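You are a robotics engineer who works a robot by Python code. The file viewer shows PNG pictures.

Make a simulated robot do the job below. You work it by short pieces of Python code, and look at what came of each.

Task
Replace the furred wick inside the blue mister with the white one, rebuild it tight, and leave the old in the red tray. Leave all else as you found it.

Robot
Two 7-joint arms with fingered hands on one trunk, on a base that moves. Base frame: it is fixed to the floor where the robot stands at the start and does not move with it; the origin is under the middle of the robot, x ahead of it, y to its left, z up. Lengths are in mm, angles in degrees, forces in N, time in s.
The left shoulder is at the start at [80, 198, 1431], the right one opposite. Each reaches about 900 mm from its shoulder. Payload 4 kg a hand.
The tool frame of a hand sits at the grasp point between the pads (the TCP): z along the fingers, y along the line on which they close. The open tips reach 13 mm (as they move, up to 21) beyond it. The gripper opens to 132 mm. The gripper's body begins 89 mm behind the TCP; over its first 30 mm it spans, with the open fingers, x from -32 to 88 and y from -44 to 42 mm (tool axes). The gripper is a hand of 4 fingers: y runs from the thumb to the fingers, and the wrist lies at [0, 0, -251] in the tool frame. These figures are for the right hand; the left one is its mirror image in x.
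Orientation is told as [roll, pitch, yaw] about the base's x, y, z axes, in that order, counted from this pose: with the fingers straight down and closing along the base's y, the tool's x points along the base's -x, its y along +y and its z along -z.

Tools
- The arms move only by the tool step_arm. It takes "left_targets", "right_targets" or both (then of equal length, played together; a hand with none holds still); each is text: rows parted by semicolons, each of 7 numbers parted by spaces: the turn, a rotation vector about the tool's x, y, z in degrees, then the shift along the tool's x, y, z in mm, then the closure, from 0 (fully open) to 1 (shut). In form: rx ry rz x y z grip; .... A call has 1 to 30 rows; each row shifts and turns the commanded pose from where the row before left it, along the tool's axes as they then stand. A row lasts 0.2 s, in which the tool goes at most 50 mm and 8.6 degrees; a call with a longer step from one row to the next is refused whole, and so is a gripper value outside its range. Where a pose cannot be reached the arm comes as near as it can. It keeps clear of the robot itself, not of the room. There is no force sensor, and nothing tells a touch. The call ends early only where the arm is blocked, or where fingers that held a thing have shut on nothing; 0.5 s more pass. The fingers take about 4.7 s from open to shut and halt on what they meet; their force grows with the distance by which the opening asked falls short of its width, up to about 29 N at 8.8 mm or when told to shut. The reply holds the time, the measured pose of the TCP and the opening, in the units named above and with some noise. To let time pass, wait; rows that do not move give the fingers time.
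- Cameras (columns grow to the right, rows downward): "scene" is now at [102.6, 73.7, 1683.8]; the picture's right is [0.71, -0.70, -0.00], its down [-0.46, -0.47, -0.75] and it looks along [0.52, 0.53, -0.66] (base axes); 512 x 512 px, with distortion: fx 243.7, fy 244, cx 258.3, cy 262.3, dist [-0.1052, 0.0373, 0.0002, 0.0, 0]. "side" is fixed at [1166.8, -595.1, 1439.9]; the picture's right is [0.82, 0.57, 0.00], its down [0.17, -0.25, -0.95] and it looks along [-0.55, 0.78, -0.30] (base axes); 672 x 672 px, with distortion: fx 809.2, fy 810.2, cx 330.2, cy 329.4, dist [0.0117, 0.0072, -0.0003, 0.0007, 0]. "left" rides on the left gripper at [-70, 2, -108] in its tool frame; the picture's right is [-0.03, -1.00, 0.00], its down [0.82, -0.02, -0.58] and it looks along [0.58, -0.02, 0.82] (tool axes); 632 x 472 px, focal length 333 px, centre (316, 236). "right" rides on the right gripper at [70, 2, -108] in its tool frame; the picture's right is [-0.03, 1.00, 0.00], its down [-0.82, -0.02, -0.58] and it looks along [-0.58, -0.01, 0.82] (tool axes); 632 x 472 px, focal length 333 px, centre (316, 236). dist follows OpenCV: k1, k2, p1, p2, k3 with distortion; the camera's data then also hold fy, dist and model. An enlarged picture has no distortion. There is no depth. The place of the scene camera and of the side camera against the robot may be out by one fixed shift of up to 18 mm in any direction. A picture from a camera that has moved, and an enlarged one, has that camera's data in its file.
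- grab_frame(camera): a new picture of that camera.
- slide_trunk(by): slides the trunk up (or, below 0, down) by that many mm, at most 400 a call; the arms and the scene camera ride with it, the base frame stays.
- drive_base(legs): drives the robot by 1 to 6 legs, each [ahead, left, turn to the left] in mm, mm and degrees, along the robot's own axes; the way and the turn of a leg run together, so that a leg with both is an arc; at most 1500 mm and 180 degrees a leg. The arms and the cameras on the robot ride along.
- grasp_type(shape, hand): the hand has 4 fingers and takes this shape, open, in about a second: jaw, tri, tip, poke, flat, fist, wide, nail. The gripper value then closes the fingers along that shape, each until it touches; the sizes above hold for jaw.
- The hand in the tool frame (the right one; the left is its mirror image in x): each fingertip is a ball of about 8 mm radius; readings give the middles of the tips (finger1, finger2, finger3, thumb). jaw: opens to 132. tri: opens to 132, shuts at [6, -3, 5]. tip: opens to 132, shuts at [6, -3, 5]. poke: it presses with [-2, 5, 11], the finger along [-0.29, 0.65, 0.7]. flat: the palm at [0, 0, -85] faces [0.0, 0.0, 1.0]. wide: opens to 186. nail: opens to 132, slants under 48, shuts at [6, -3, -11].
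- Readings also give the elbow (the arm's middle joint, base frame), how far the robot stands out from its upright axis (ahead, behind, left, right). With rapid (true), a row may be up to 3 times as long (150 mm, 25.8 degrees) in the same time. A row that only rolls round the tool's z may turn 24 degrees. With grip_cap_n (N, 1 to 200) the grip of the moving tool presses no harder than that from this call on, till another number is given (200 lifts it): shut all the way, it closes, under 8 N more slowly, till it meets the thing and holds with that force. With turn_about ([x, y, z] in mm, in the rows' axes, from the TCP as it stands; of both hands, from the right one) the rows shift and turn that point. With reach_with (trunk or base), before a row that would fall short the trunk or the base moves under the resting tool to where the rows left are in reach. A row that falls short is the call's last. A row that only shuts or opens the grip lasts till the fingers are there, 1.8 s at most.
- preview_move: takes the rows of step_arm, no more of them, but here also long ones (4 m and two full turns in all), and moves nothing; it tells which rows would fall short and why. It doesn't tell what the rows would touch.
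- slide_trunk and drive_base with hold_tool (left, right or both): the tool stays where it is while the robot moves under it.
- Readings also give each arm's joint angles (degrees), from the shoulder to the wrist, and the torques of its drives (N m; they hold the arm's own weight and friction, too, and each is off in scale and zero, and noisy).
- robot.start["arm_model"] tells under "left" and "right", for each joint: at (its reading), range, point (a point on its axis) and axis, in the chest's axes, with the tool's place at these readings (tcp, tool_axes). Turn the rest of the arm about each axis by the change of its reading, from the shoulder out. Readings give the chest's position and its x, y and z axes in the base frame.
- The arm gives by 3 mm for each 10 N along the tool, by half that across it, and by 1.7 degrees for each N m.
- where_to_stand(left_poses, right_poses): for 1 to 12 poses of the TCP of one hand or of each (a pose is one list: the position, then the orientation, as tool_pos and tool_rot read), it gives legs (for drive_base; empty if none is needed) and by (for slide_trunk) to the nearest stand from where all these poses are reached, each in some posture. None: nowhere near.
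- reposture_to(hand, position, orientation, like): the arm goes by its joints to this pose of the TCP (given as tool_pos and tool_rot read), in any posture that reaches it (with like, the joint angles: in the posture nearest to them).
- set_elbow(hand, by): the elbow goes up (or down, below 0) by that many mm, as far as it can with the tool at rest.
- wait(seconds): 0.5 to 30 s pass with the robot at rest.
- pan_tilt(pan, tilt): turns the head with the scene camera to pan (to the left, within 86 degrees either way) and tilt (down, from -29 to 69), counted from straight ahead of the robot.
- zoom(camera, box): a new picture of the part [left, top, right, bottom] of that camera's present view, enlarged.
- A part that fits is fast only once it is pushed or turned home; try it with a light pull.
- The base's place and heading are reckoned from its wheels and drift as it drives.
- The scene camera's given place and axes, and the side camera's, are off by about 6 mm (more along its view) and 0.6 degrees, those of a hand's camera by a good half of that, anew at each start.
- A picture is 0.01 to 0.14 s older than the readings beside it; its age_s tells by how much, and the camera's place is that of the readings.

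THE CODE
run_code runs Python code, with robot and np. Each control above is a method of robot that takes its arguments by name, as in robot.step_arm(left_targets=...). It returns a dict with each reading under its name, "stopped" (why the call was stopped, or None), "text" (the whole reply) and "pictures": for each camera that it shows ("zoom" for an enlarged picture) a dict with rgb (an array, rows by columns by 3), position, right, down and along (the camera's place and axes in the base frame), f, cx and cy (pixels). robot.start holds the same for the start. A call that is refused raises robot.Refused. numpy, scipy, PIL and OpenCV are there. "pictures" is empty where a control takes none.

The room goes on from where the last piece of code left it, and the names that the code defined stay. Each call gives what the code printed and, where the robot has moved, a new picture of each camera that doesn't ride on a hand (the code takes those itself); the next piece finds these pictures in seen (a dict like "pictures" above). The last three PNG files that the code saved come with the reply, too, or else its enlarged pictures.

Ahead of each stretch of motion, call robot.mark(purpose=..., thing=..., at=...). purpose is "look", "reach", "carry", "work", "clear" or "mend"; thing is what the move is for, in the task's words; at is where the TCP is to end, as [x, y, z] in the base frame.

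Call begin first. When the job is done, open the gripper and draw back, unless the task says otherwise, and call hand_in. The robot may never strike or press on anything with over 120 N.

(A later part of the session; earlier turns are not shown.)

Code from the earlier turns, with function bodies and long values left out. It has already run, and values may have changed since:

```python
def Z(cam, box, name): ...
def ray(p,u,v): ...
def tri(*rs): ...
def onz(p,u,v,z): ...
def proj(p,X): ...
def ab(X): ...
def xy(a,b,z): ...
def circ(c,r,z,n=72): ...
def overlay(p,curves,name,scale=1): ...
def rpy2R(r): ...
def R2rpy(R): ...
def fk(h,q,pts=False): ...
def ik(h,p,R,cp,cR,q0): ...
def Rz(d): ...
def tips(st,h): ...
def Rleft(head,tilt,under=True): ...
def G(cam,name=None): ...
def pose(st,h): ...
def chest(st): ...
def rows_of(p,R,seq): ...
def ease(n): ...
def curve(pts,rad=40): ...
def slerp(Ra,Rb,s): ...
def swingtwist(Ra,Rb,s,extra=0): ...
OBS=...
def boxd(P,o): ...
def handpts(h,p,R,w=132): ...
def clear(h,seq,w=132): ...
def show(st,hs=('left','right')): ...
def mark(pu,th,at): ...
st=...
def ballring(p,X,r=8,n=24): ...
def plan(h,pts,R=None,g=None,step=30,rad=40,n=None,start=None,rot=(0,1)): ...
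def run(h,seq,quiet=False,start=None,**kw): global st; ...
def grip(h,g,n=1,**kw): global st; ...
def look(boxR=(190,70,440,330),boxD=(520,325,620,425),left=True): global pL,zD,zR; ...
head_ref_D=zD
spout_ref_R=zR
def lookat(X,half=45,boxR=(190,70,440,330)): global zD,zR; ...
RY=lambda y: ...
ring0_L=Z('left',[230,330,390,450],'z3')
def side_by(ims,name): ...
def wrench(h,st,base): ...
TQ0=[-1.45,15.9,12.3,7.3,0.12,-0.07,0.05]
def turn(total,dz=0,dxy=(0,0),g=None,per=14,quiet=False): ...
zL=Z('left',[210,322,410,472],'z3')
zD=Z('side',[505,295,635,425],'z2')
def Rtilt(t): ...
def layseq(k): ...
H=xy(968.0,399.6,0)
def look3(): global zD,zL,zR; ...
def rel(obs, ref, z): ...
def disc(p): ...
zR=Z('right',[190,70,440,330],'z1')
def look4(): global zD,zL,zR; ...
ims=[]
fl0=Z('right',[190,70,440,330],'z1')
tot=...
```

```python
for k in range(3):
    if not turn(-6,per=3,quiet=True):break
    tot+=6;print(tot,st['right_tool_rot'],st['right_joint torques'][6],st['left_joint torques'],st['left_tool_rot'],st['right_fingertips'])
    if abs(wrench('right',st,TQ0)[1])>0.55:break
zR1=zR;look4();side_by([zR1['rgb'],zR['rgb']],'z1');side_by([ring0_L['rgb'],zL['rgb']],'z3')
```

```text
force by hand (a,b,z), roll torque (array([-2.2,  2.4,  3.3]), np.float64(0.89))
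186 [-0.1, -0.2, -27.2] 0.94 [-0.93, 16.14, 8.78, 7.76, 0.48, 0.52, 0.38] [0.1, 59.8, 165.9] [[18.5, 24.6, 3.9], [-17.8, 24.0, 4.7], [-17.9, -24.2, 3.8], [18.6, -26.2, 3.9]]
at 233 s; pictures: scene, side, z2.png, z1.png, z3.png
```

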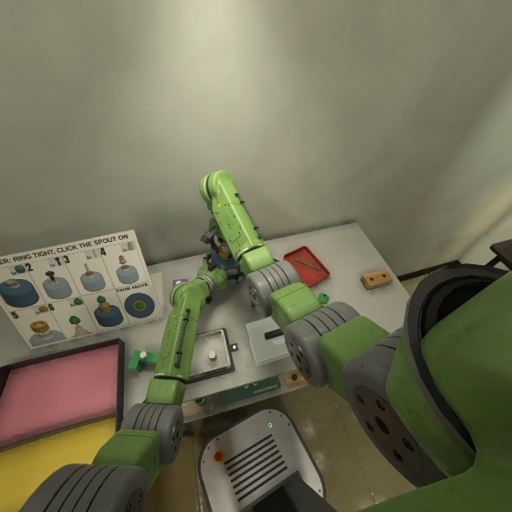

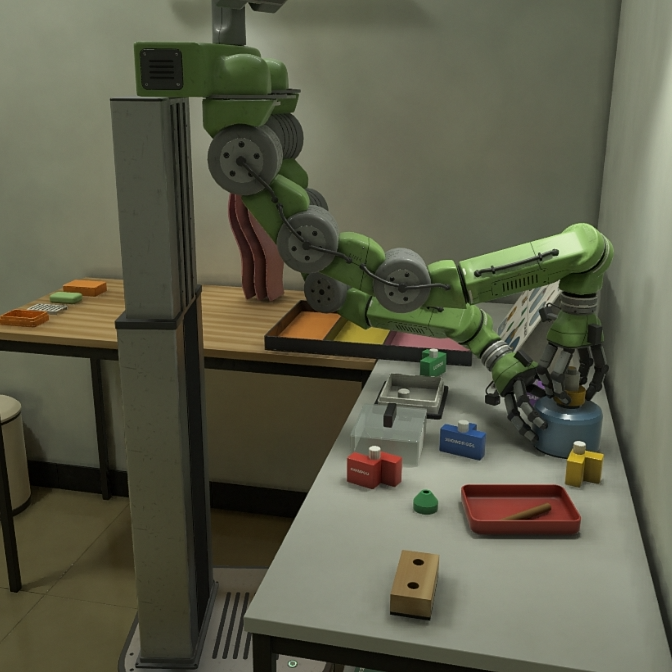

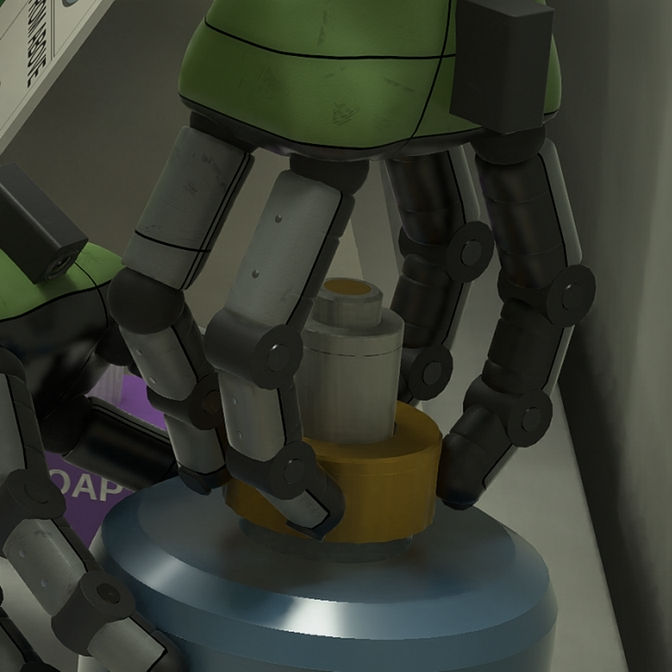

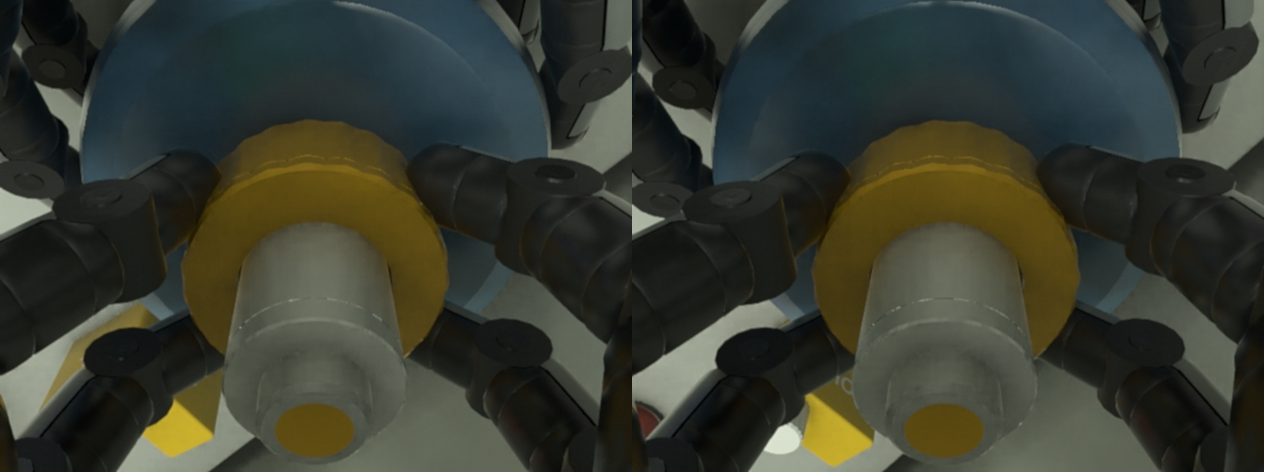

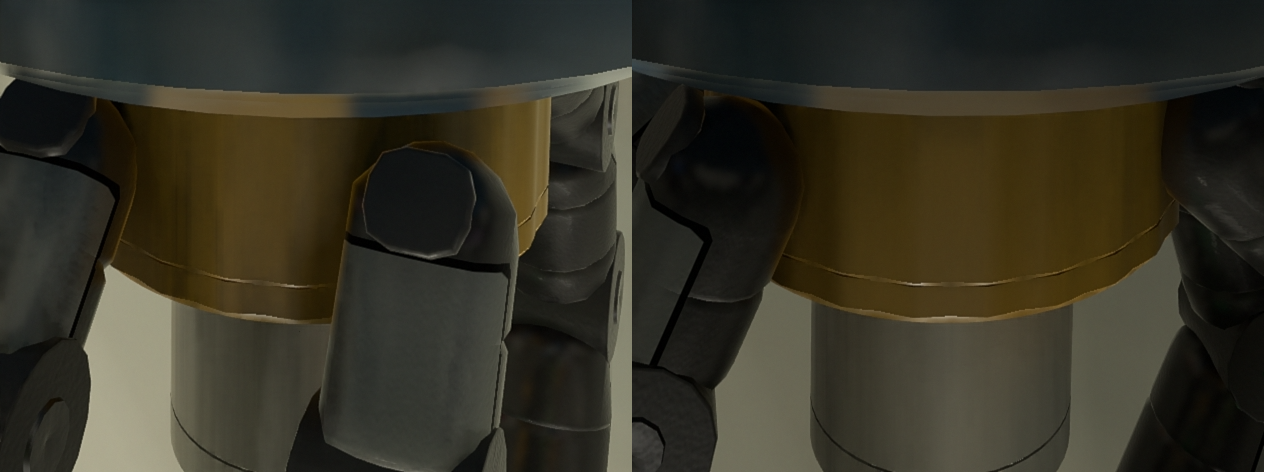

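```python
grip('right',0.58)
pr,Rr=pose(st,'right');Ps=xy(752.3,115.5,0)
seq=plan('right',[pr+[0,0,92],xy(880,280,990),Ps+[0,0,915],Ps+[0,0,852]],RY(0),step=22,rad=40,rot=(0.2,0.85))
seq=[(p,R,0.58 if i<8 else 0.64) for i,(p,R,g) in enumerate(seq)]
print(len(seq),clear('right',seq))
mark('reach','green spout',Ps+[0,0,817])
run('right',seq+[seq[-1]])
lookat(Ps+[0,0,835])
overlay(zR,[circ(Ps,r,z,30) for r,z in [(4.8,832),(19,815)]]+ballring(zR,tips(st,'right')),'z1',1.5)
a=Z('side',[520,315,620,415],'z3');b=Z('left',[210,322,410,472],'z3');side_by([head_ref_D['rgb'],a['rgb'],b['rgb']],'z3');boss_D=a;boss_L=b
```

```text
t 235.2 stopped None chest [104.2, 540.1, 1305.9]
right ab [969.2 399.2 903.6] rot [0.0, -0.3, -28.6] w 54.9 q [0.5, 37.6, 16.3, 53.0, 129.1, 135.2, 101.7] 
   tq [-1.79, 16.04, 11.71, 7.41, 0.15, -0.1, 0.08] tips [[17.9, 36.3, 4.5], [-18.2, 34.9, 5.2], [-18.3, -36.4, 5.3], [18.3, -34.9, 5.6]]
23 {'red': 26, 'glass': 52, 'wall': 34, 'table': 36, 'tray': 25, 'spout': 9}
t 240.3 stopped None chest [103.6, 538.1, 1304.2]
right ab [754.6 114.6 853. ] rot [0.1, -0.2, 21.7] w 47.3 q [39.3, -27.1, 74.5, 56.3, 133.2, 129.9, 16.4] 
   tq [-1.72, 6.01, 11.5, 7.26, 0.19, -0.13, 0.1] tips [[17.1, 32.5, 4.5], [-17.9, 31.2, 5.1], [-18.3, -31.4, 5.4], [18.1, -31.8, 4.1]]
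   aim [752.3 115.5 852. ]
at 240 s; pictures: scene, side, z2.png, z1.png, z3.png
```

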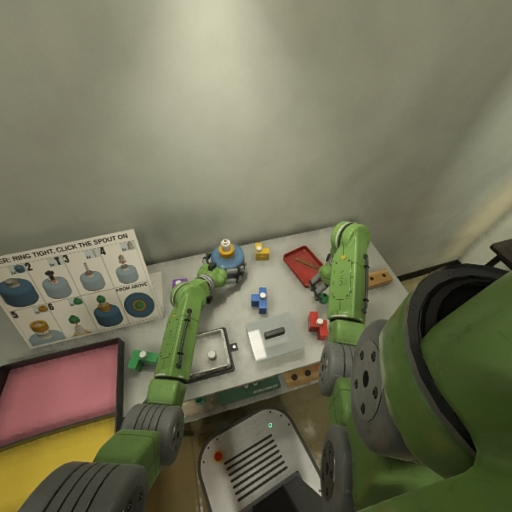

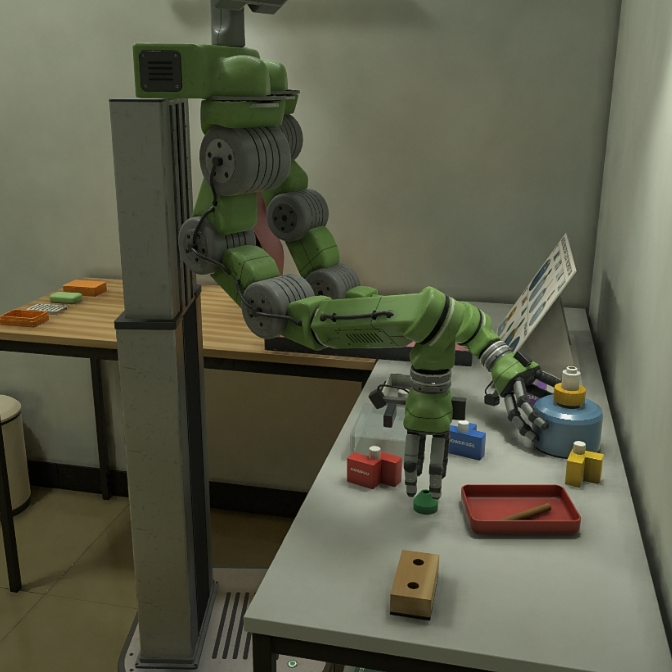

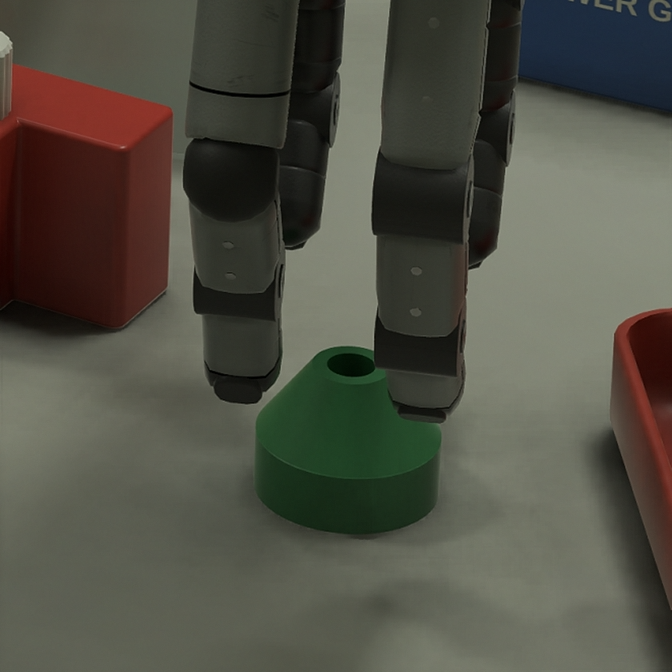

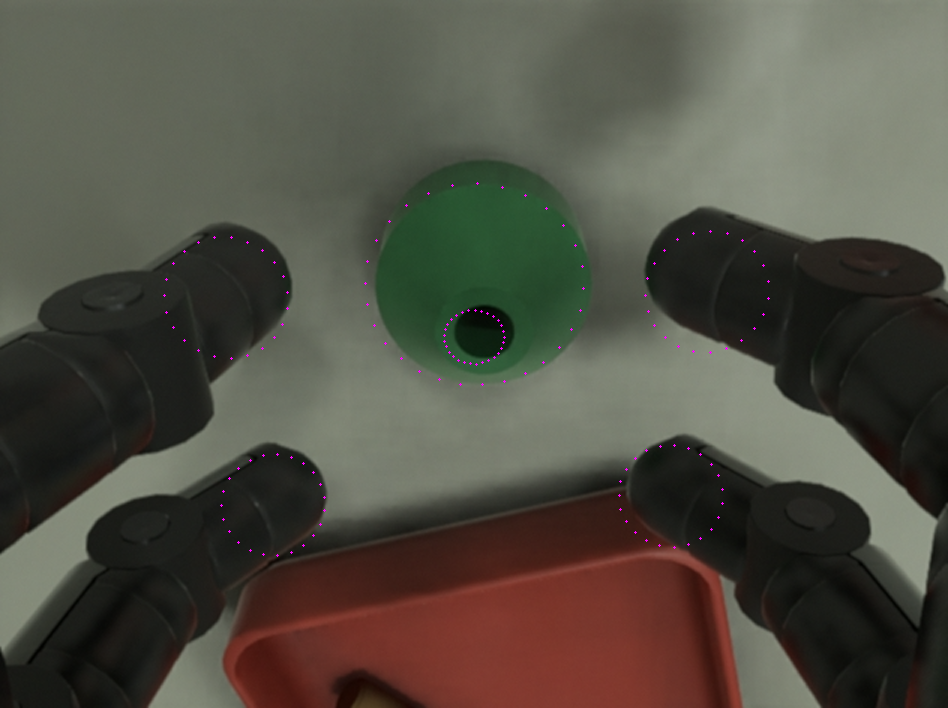

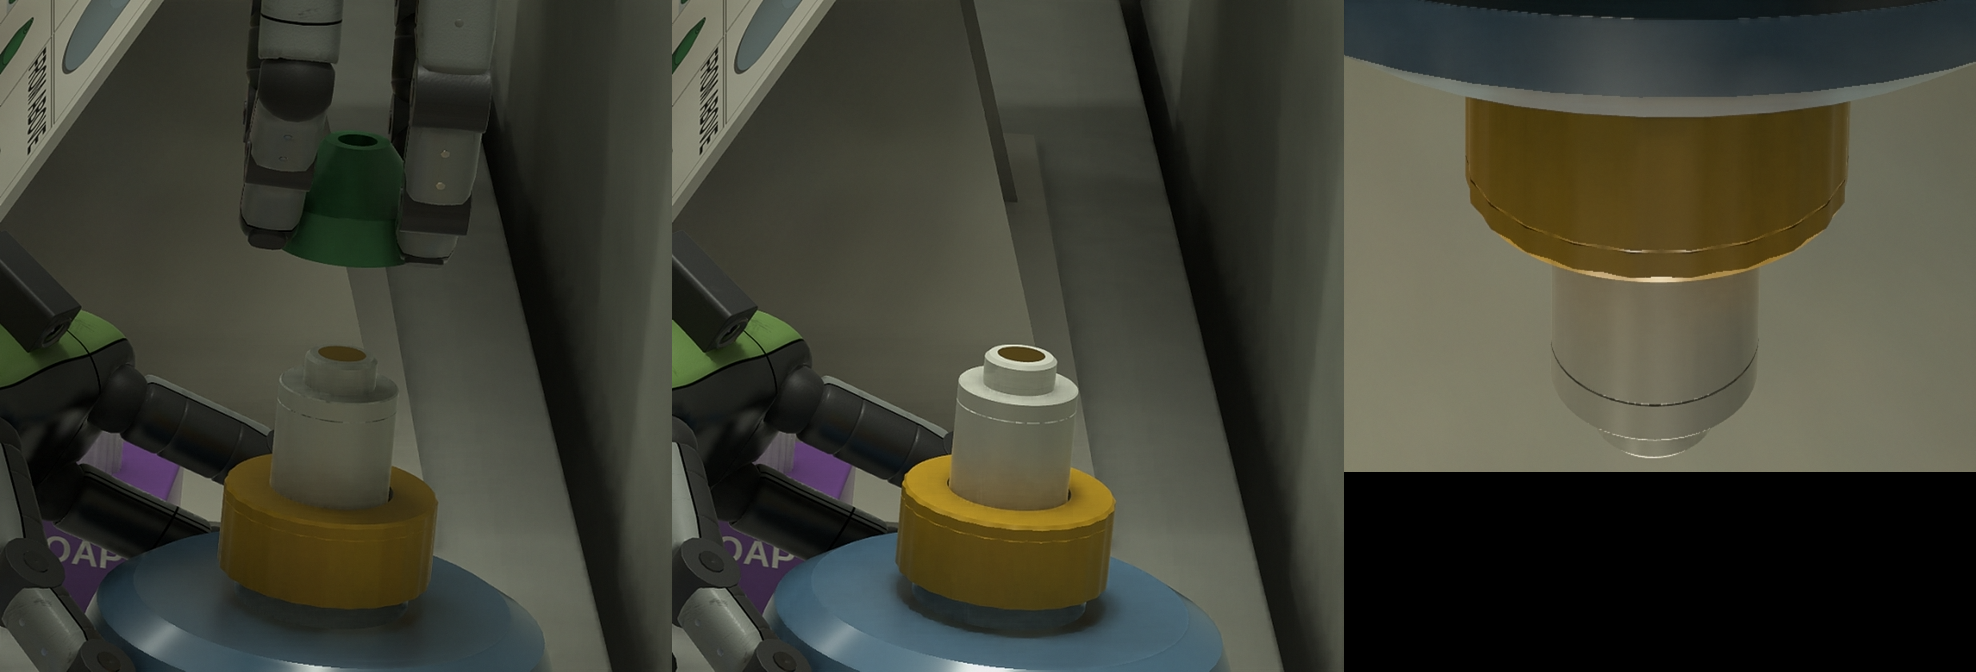

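```python
run('right',plan('right',[xy(753,116.8,817)],RY(0),step=7))
pr,Rr=pose(st,'right')
if pr[2]>818.3: run('right',[(pr-[0,0,pr[2]-817],Rr,.68)])
grip('right',0.9)
lookat(Ps+[0,0,835]);zR0=zR;spout_grip2=pose(st,'right');side_by([spout_ref_R['rgb'],zR['rgb']],'z1')
```

```text
t 241.9 stopped None chest [103.5, 538.1, 1304.2]
right ab [750.7 116.9 817.8] rot [-0.5, -0.1, 22.3] w 47.3 q [38.9, -26.1, 68.4, 57.4, 136.8, 123.4, 20.2] 
   tq [-1.81, 6.81, 10.98, 7.0, 0.14, -0.12, 0.11] tips [[17.1, 32.5, 4.5], [-17.9, 31.2, 5.1], [-18.3, -31.4, 5.4], [18.1, -31.8, 4.1]]
   aim [753.  116.8 817. ]
t 243.4 stopped None chest [103.5, 538.1, 1304.2]
right ab [750.9 116.9 817.8] rot [-0.5, -0.1, 22.3] w 19.4 q [38.9, -26.1, 68.4, 57.4, 136.8, 123.4, 20.2] 
   tq [-1.66, 6.62, 11.18, 7.14, 0.06, -0.05, 0.09] tips [[17.5, 14.8, 3.5], [-17.7, 14.5, 4.7], [-18.7, -14.4, 4.5], [19.2, -14.9, 3.9]]
at 243 s; pictures: scene, side, z2.png, z1.png
```

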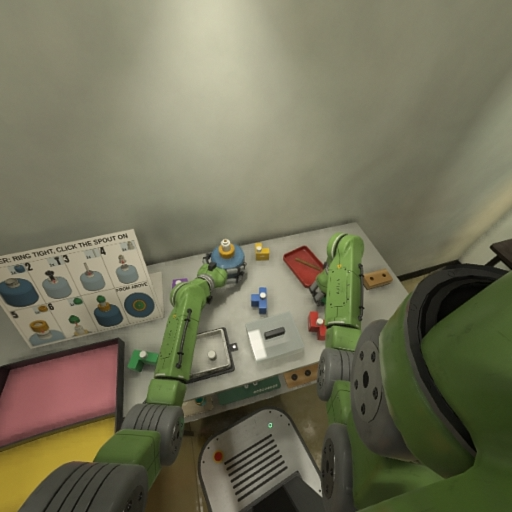

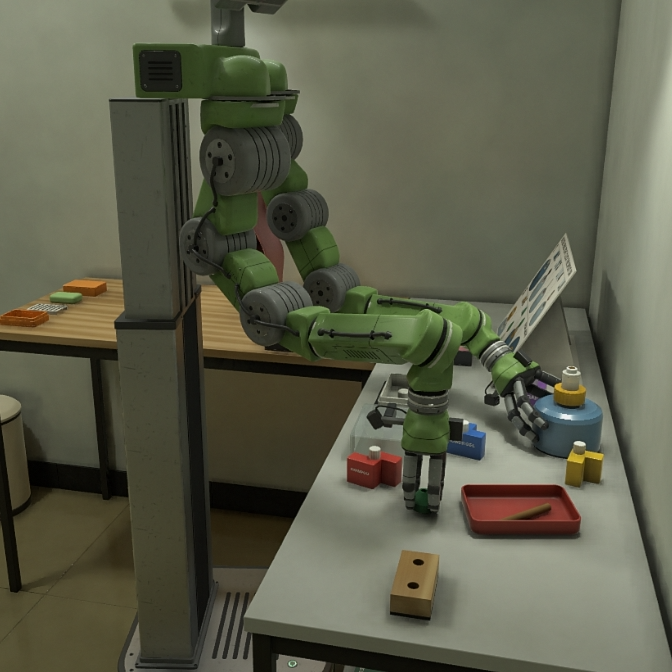

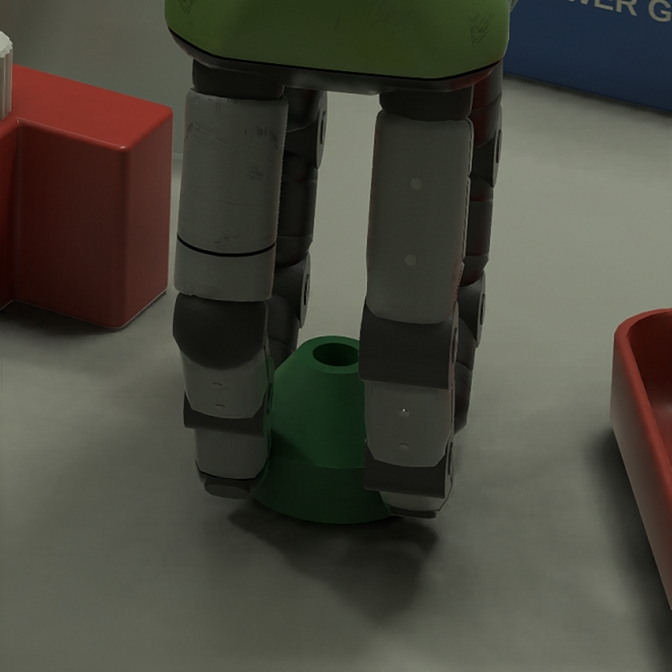

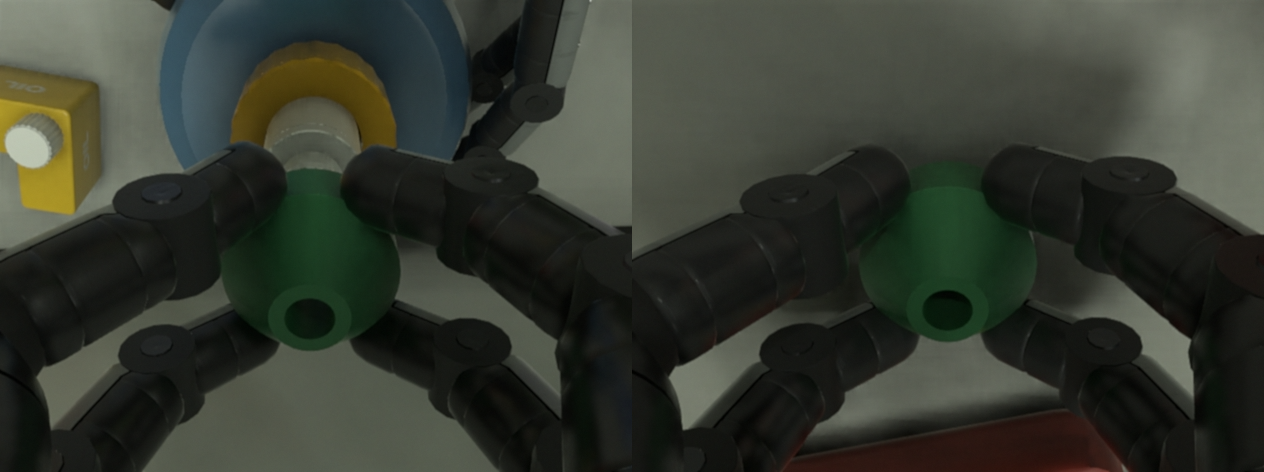

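```python
pr,Rr=pose(st,'right');del OBS['spout'];tp=xy(968.6,399.8,973)
seq=plan('right',[pr+xy(0,0,100),xy(880,285,992),tp+[0,0,22],tp],RY(0),step=21,rad=55)
mark('carry','green spout (onto the head)',H+[0,0,955])
run('right',seq+[seq[-1]])
look3();zR=Z('right',[190,70,440,330],'z1')
```

```text
t 248.7 stopped None chest [105.0, 539.5, 1306.9]
right ab [968.8 399.2 972.8] rot [0.5, 0.2, 22.2] w 18.8 q [0.8, 32.0, 45.9, 30.2, 127.6, 138.4, 48.7] 
   tq [-1.01, 16.88, 12.14, 7.03, 0.17, -0.11, 0.08] tips [[17.5, 14.8, 3.5], [-17.7, 14.5, 4.7], [-17.7, -14.6, 4.3], [18.7, -14.9, 3.4]]
   aim [968.6 399.8 973. ]
at 249 s; pictures: scene, side, z3.png, z2.png, z1.png
```

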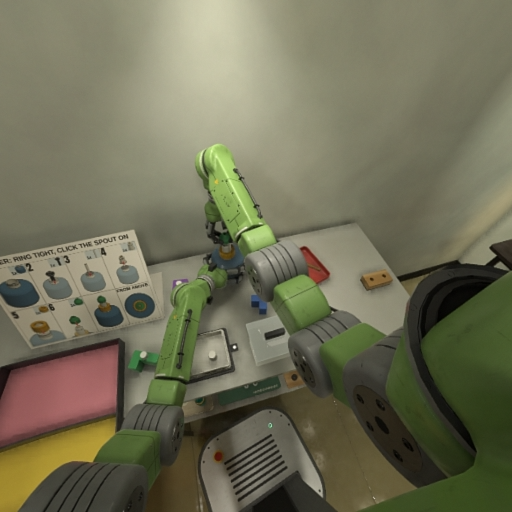

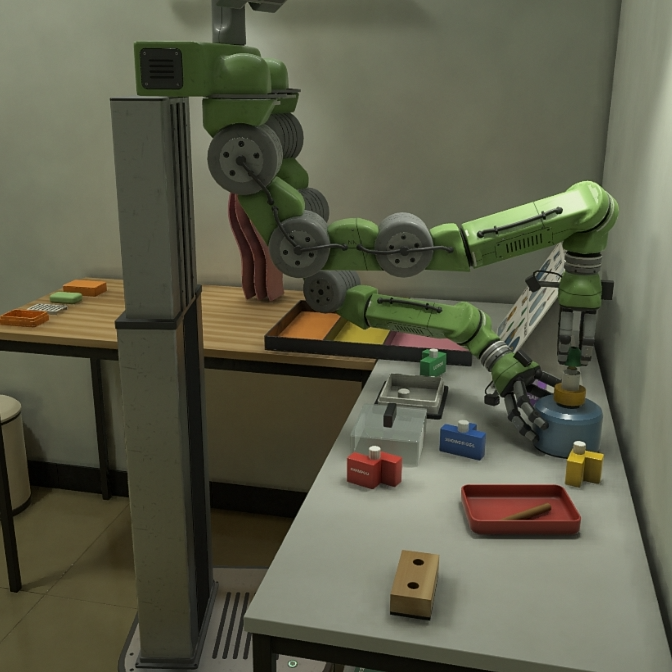

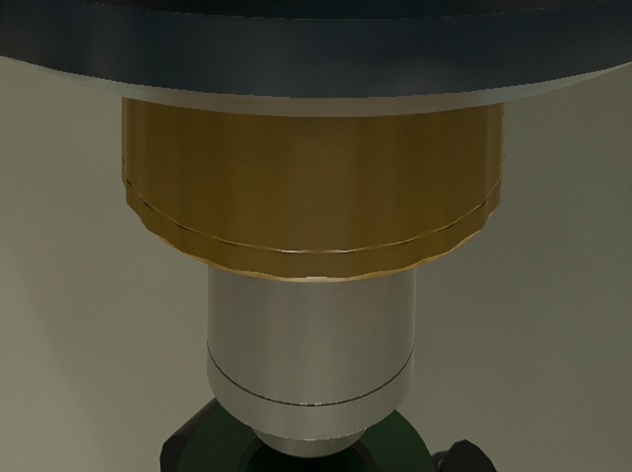

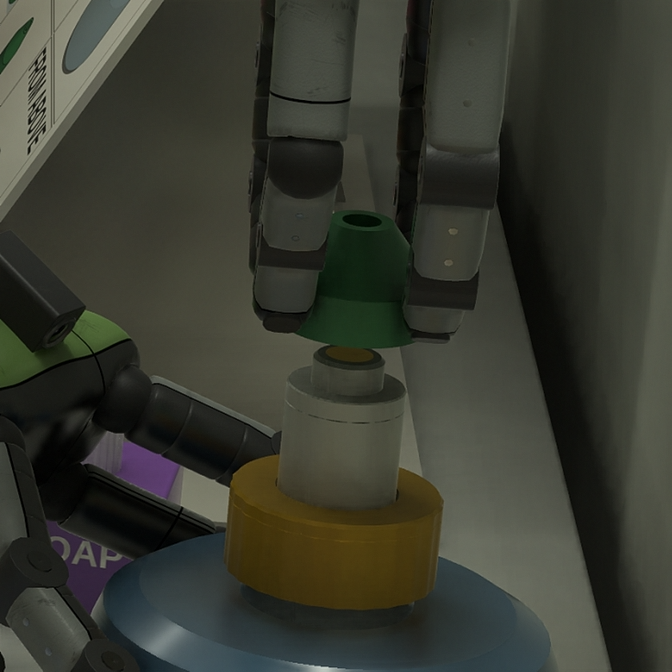

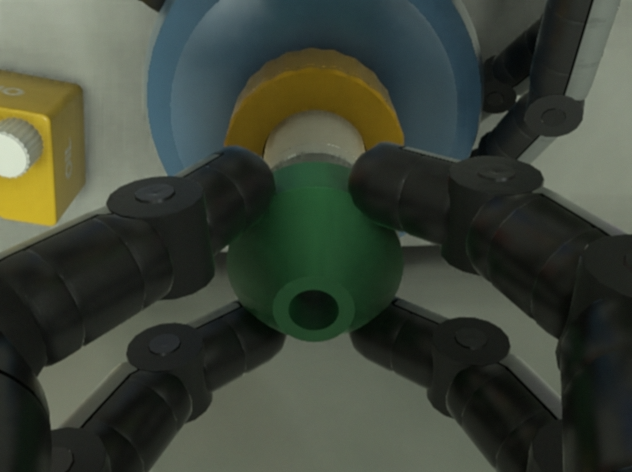

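```python
pr,Rr=pose(st,'right')
mark('work','green spout (click on)',H+[0,0,955])
run('right',[(pr+[0,0,-z],Rr,.9) for z in (2,4.5,7,9,11,13,15,16.5,18,19)]);print(wrench('right',st,TQ0))
def look5():
    global zR,zL,zD
    zR=Z('right',[190,70,440,330],'z1');zL=Z('left',[250,382,370,472],'z3');zD=Z('side',[520,325,620,425],'z2')
look5()
```

```text
t 251.2 stopped None chest [104.5, 539.4, 1306.9]
right ab [969.9 399.3 955.5] rot [0.5, 0.1, 22.2] w 18.7 q [0.8, 31.9, 42.9, 31.9, 129.7, 135.5, 50.8] 
   tq [-1.65, 13.77, 10.6, 6.01, 0.17, 0.13, 0.04] tips [[17.5, 14.8, 3.5], [-19.0, 15.9, 4.1], [-18.3, -14.9, 4.3], [18.7, -14.9, 3.4]]
   aim [968.8 399.2 953.8]
(array([-1.2,  0. , -3.2]), np.float64(-0.01))
at 251 s; pictures: scene, side, z1.png, z3.png, z2.png
```

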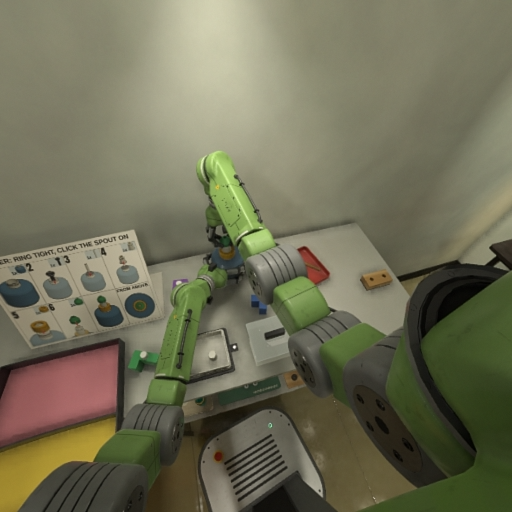

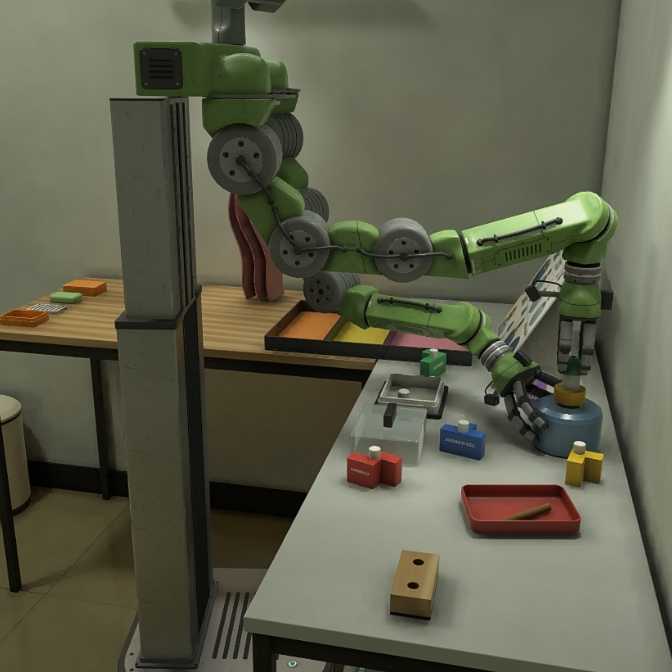

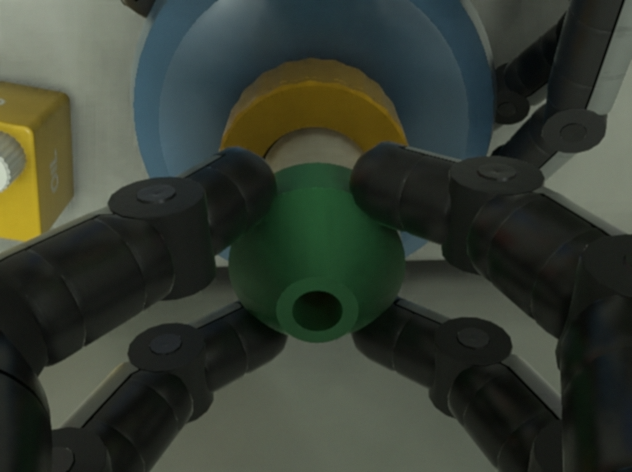

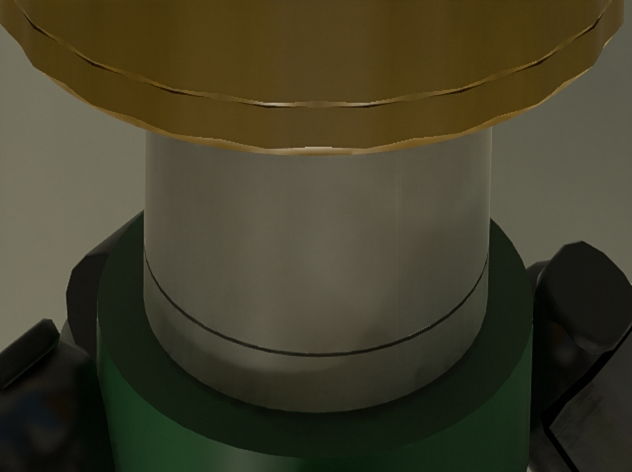

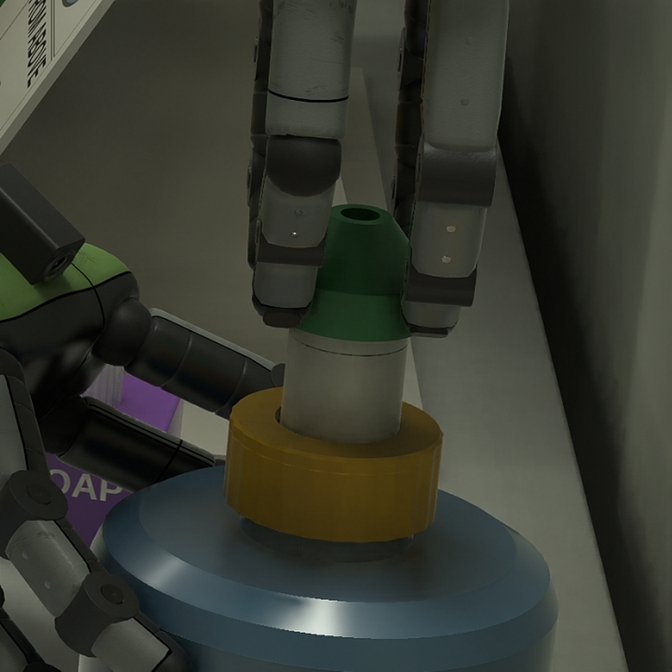

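```python
seatL=zL;seatD=zD
pr,Rr=pose(st,'right')
run('right',[(pr+[0,0,-z],Rr,.9) for z in (1.5,3,4.5,6)]);print(wrench('right',st,TQ0))
look5();side_by([seatL['rgb'],zL['rgb']],'z3')
```

```text
t 252.5 stopped None chest [100.9, 538.4, 1306.9]
right ab [970.5 399.4 953.8] rot [0.4, -0.2, 22.2] w 19.6 q [0.8, 32.2, 42.1, 32.2, 130.2, 134.7, 51.2] 
   tq [-2.52, 10.12, 6.03, 3.16, 0.37, -0.3, 0.06] tips [[17.5, 14.8, 3.5], [-17.8, 15.2, 3.8], [-18.2, -14.2, 4.8], [17.5, -14.4, 4.1]]
   aim [969.9 399.3 949.5]
(array([  2.9,   1.9, -14.1]), np.float64(0.01))
at 252 s; pictures: scene, side, z1.png, z2.png, z3.png
```

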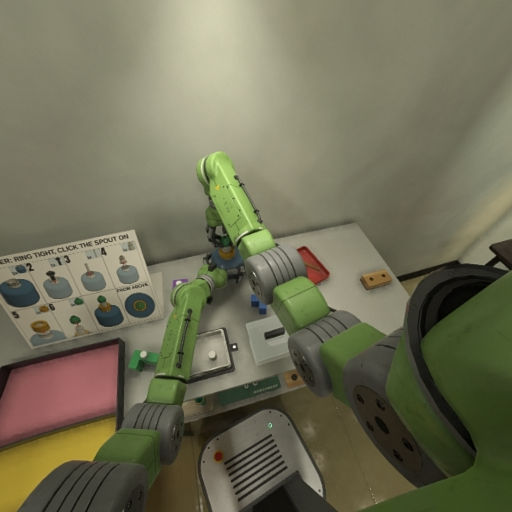

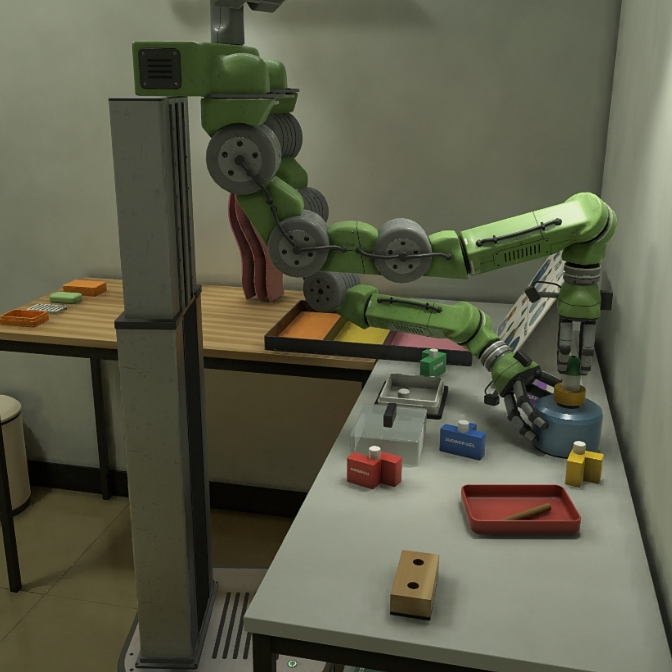

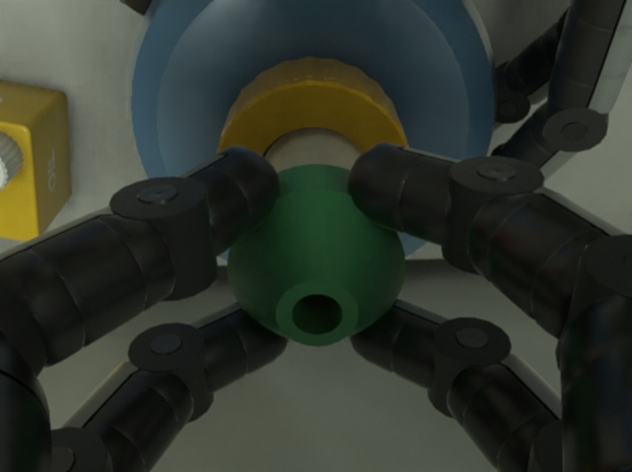

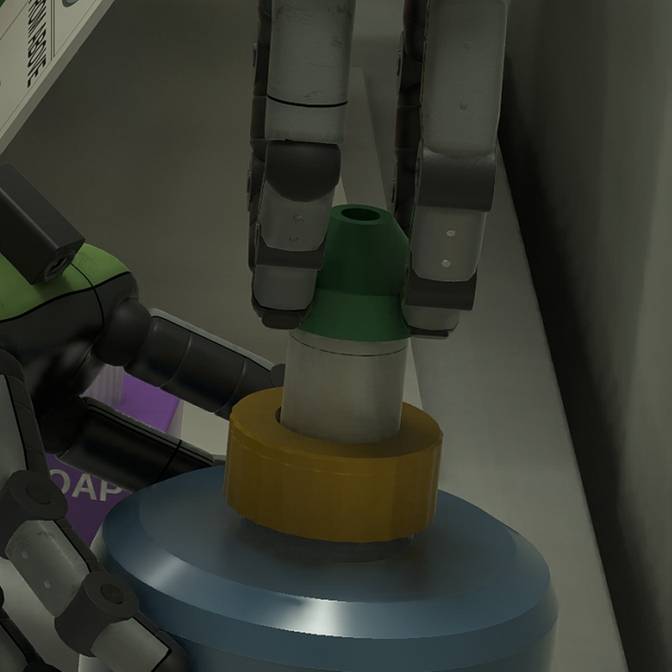

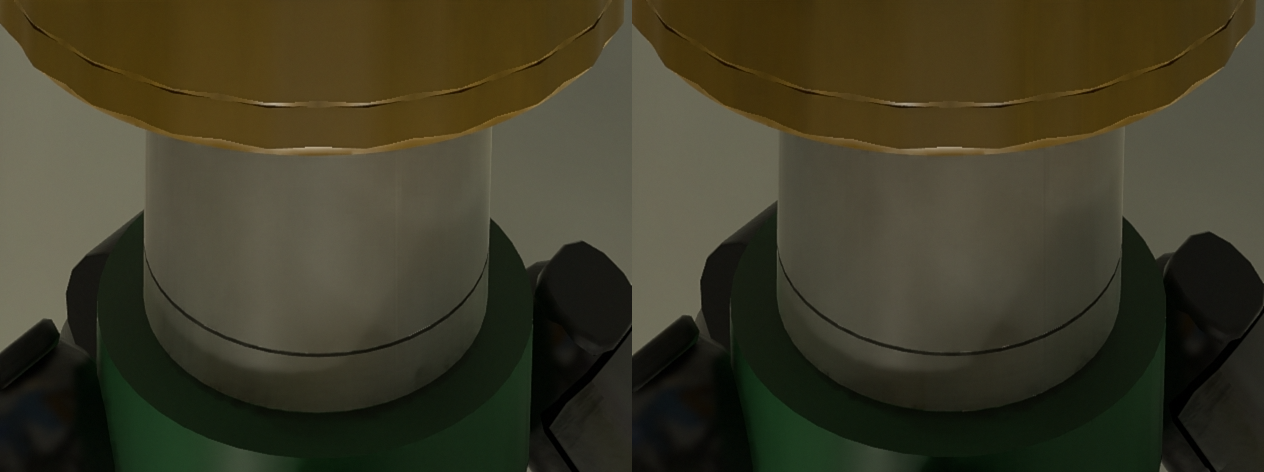

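```python
def spout_edge(p):
    im=p['rgb'].astype(float);g=im[...,1]-(im[...,0]+im[...,2])/2
    col=g[180:260,352:368].mean(1);top=180+np.argmax(col>12)
    col=g[320:360,340:370].mean(1);bot=320+np.argmax(col<9)
    return top,bot
print(spout_edge(seatD),spout_edge(zD))
pr,Rr=pose(st,'right')
run('right',[(pr+[0,0,z],Rr,.9) for z in (1.5,3.5,5.2,6.5,7.5)],quiet=True);F=wrench('right',st,TQ0)[0];look5();print(ab(st['right_tool_pos']),F,spout_edge(zD))
for k in range(3):
    if F[2]>1.8 or spout_edge(zD)[0]<spout_edge(seatD)[0]-2:break
    pr,Rr=pose(st,'right');run('right',[(pr+[0,0,0.9],Rr,.9)],quiet=True);F=wrench('right',st,TQ0)[0];look5();print(ab(st['right_tool_pos']),F,spout_edge(zD))
side_by([seatL['rgb'],zL['rgb']],'z3')
```

```text
(np.int64(205), np.int64(343)) (np.int64(205), np.int64(343))
[968.8 399.9 954.4] [ 0.8  1.7 -3. ] (np.int64(204), np.int64(342))
[969.1 401.1 955.5] [-0.8  0.4  0.6] (np.int64(203), np.int64(341))
[969.2 401.1 955.7] [-0.3  0.2  0.2] (np.int64(203), np.int64(342))
[970.1 399.8 956.3] [1.1 1.3 1. ] (np.int64(201), np.int64(340))
at 256 s; pictures: scene, side, z1.png, z2.png, z3.png
```

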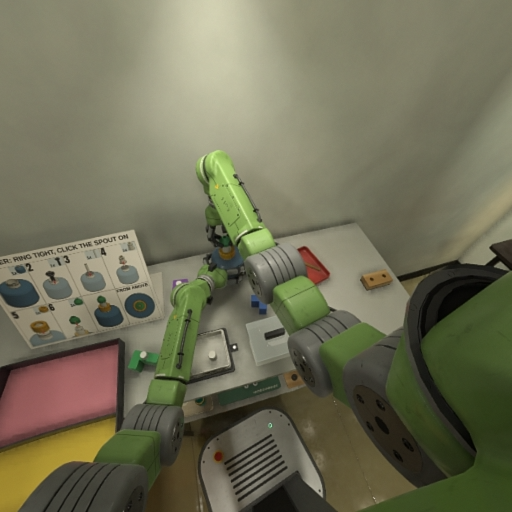

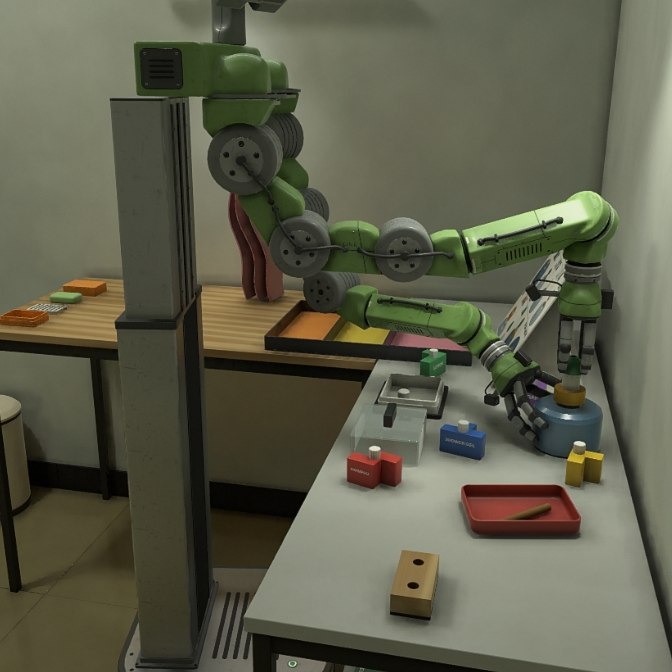

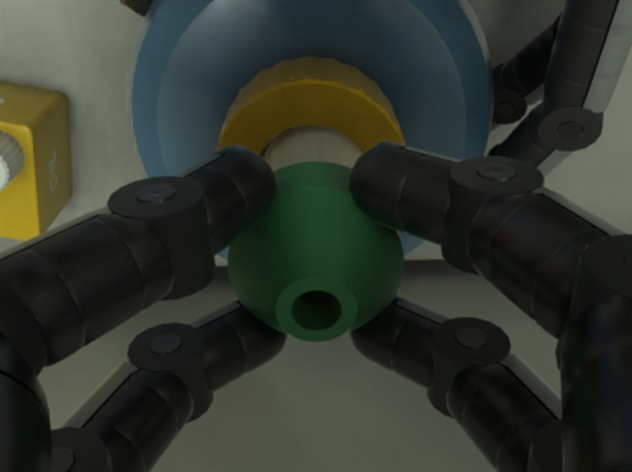

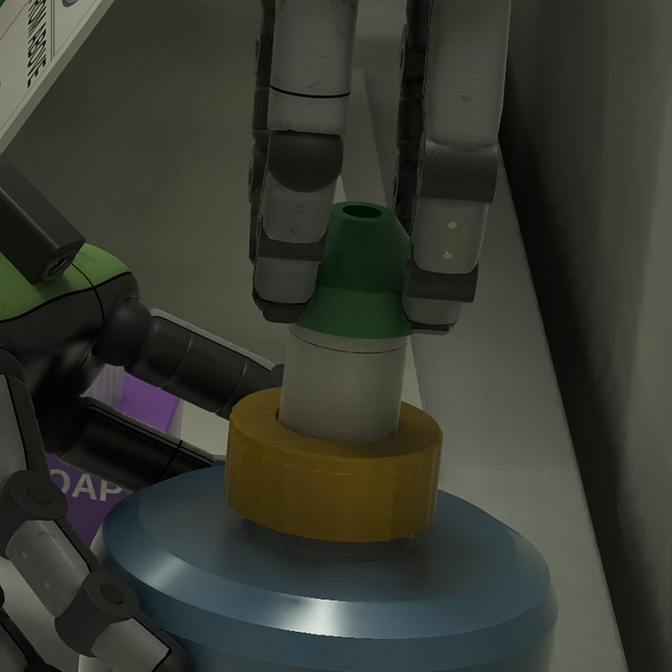

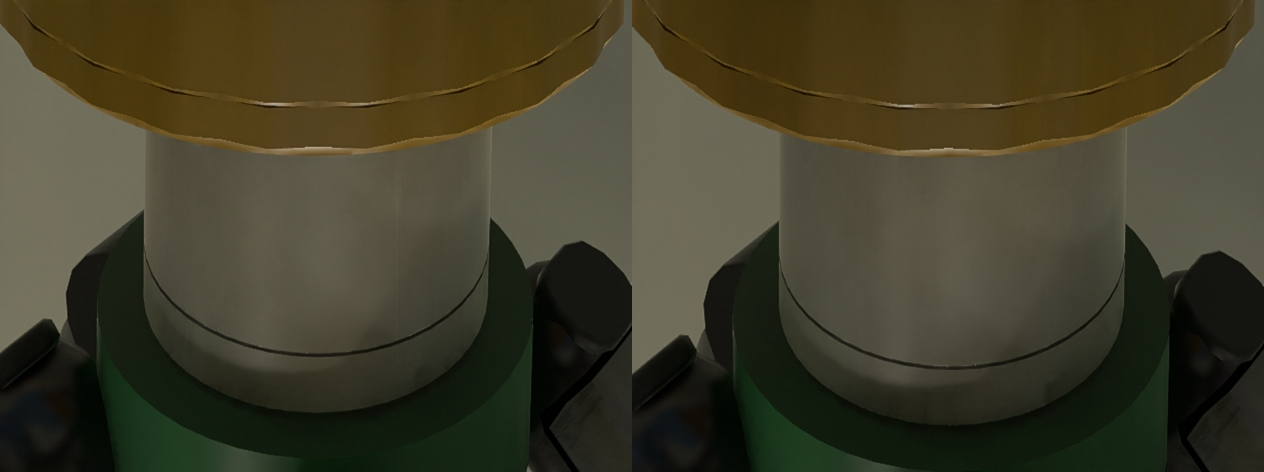

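```python
pullL=zL
pr,Rr=pose(st,'right');run('right',[(pr+[0,0,1.0],Rr,.9)],quiet=True);F=wrench('right',st,TQ0)[0];look5();print(ab(st['right_tool_pos']),F,spout_edge(zD),st['right_joint torques'])
side_by([pullL['rgb'],zL['rgb']],'z3')
```

```text
[969.6 399.5 956.6] [ 1.4 -0.   4.4] (np.int64(201), np.int64(340)) [-1.43, 19.21, 14.74, 8.62, 0.04, -0.31, 0.13]
at 257 s; pictures: scene, side, z1.png, z2.png, z3.png
```

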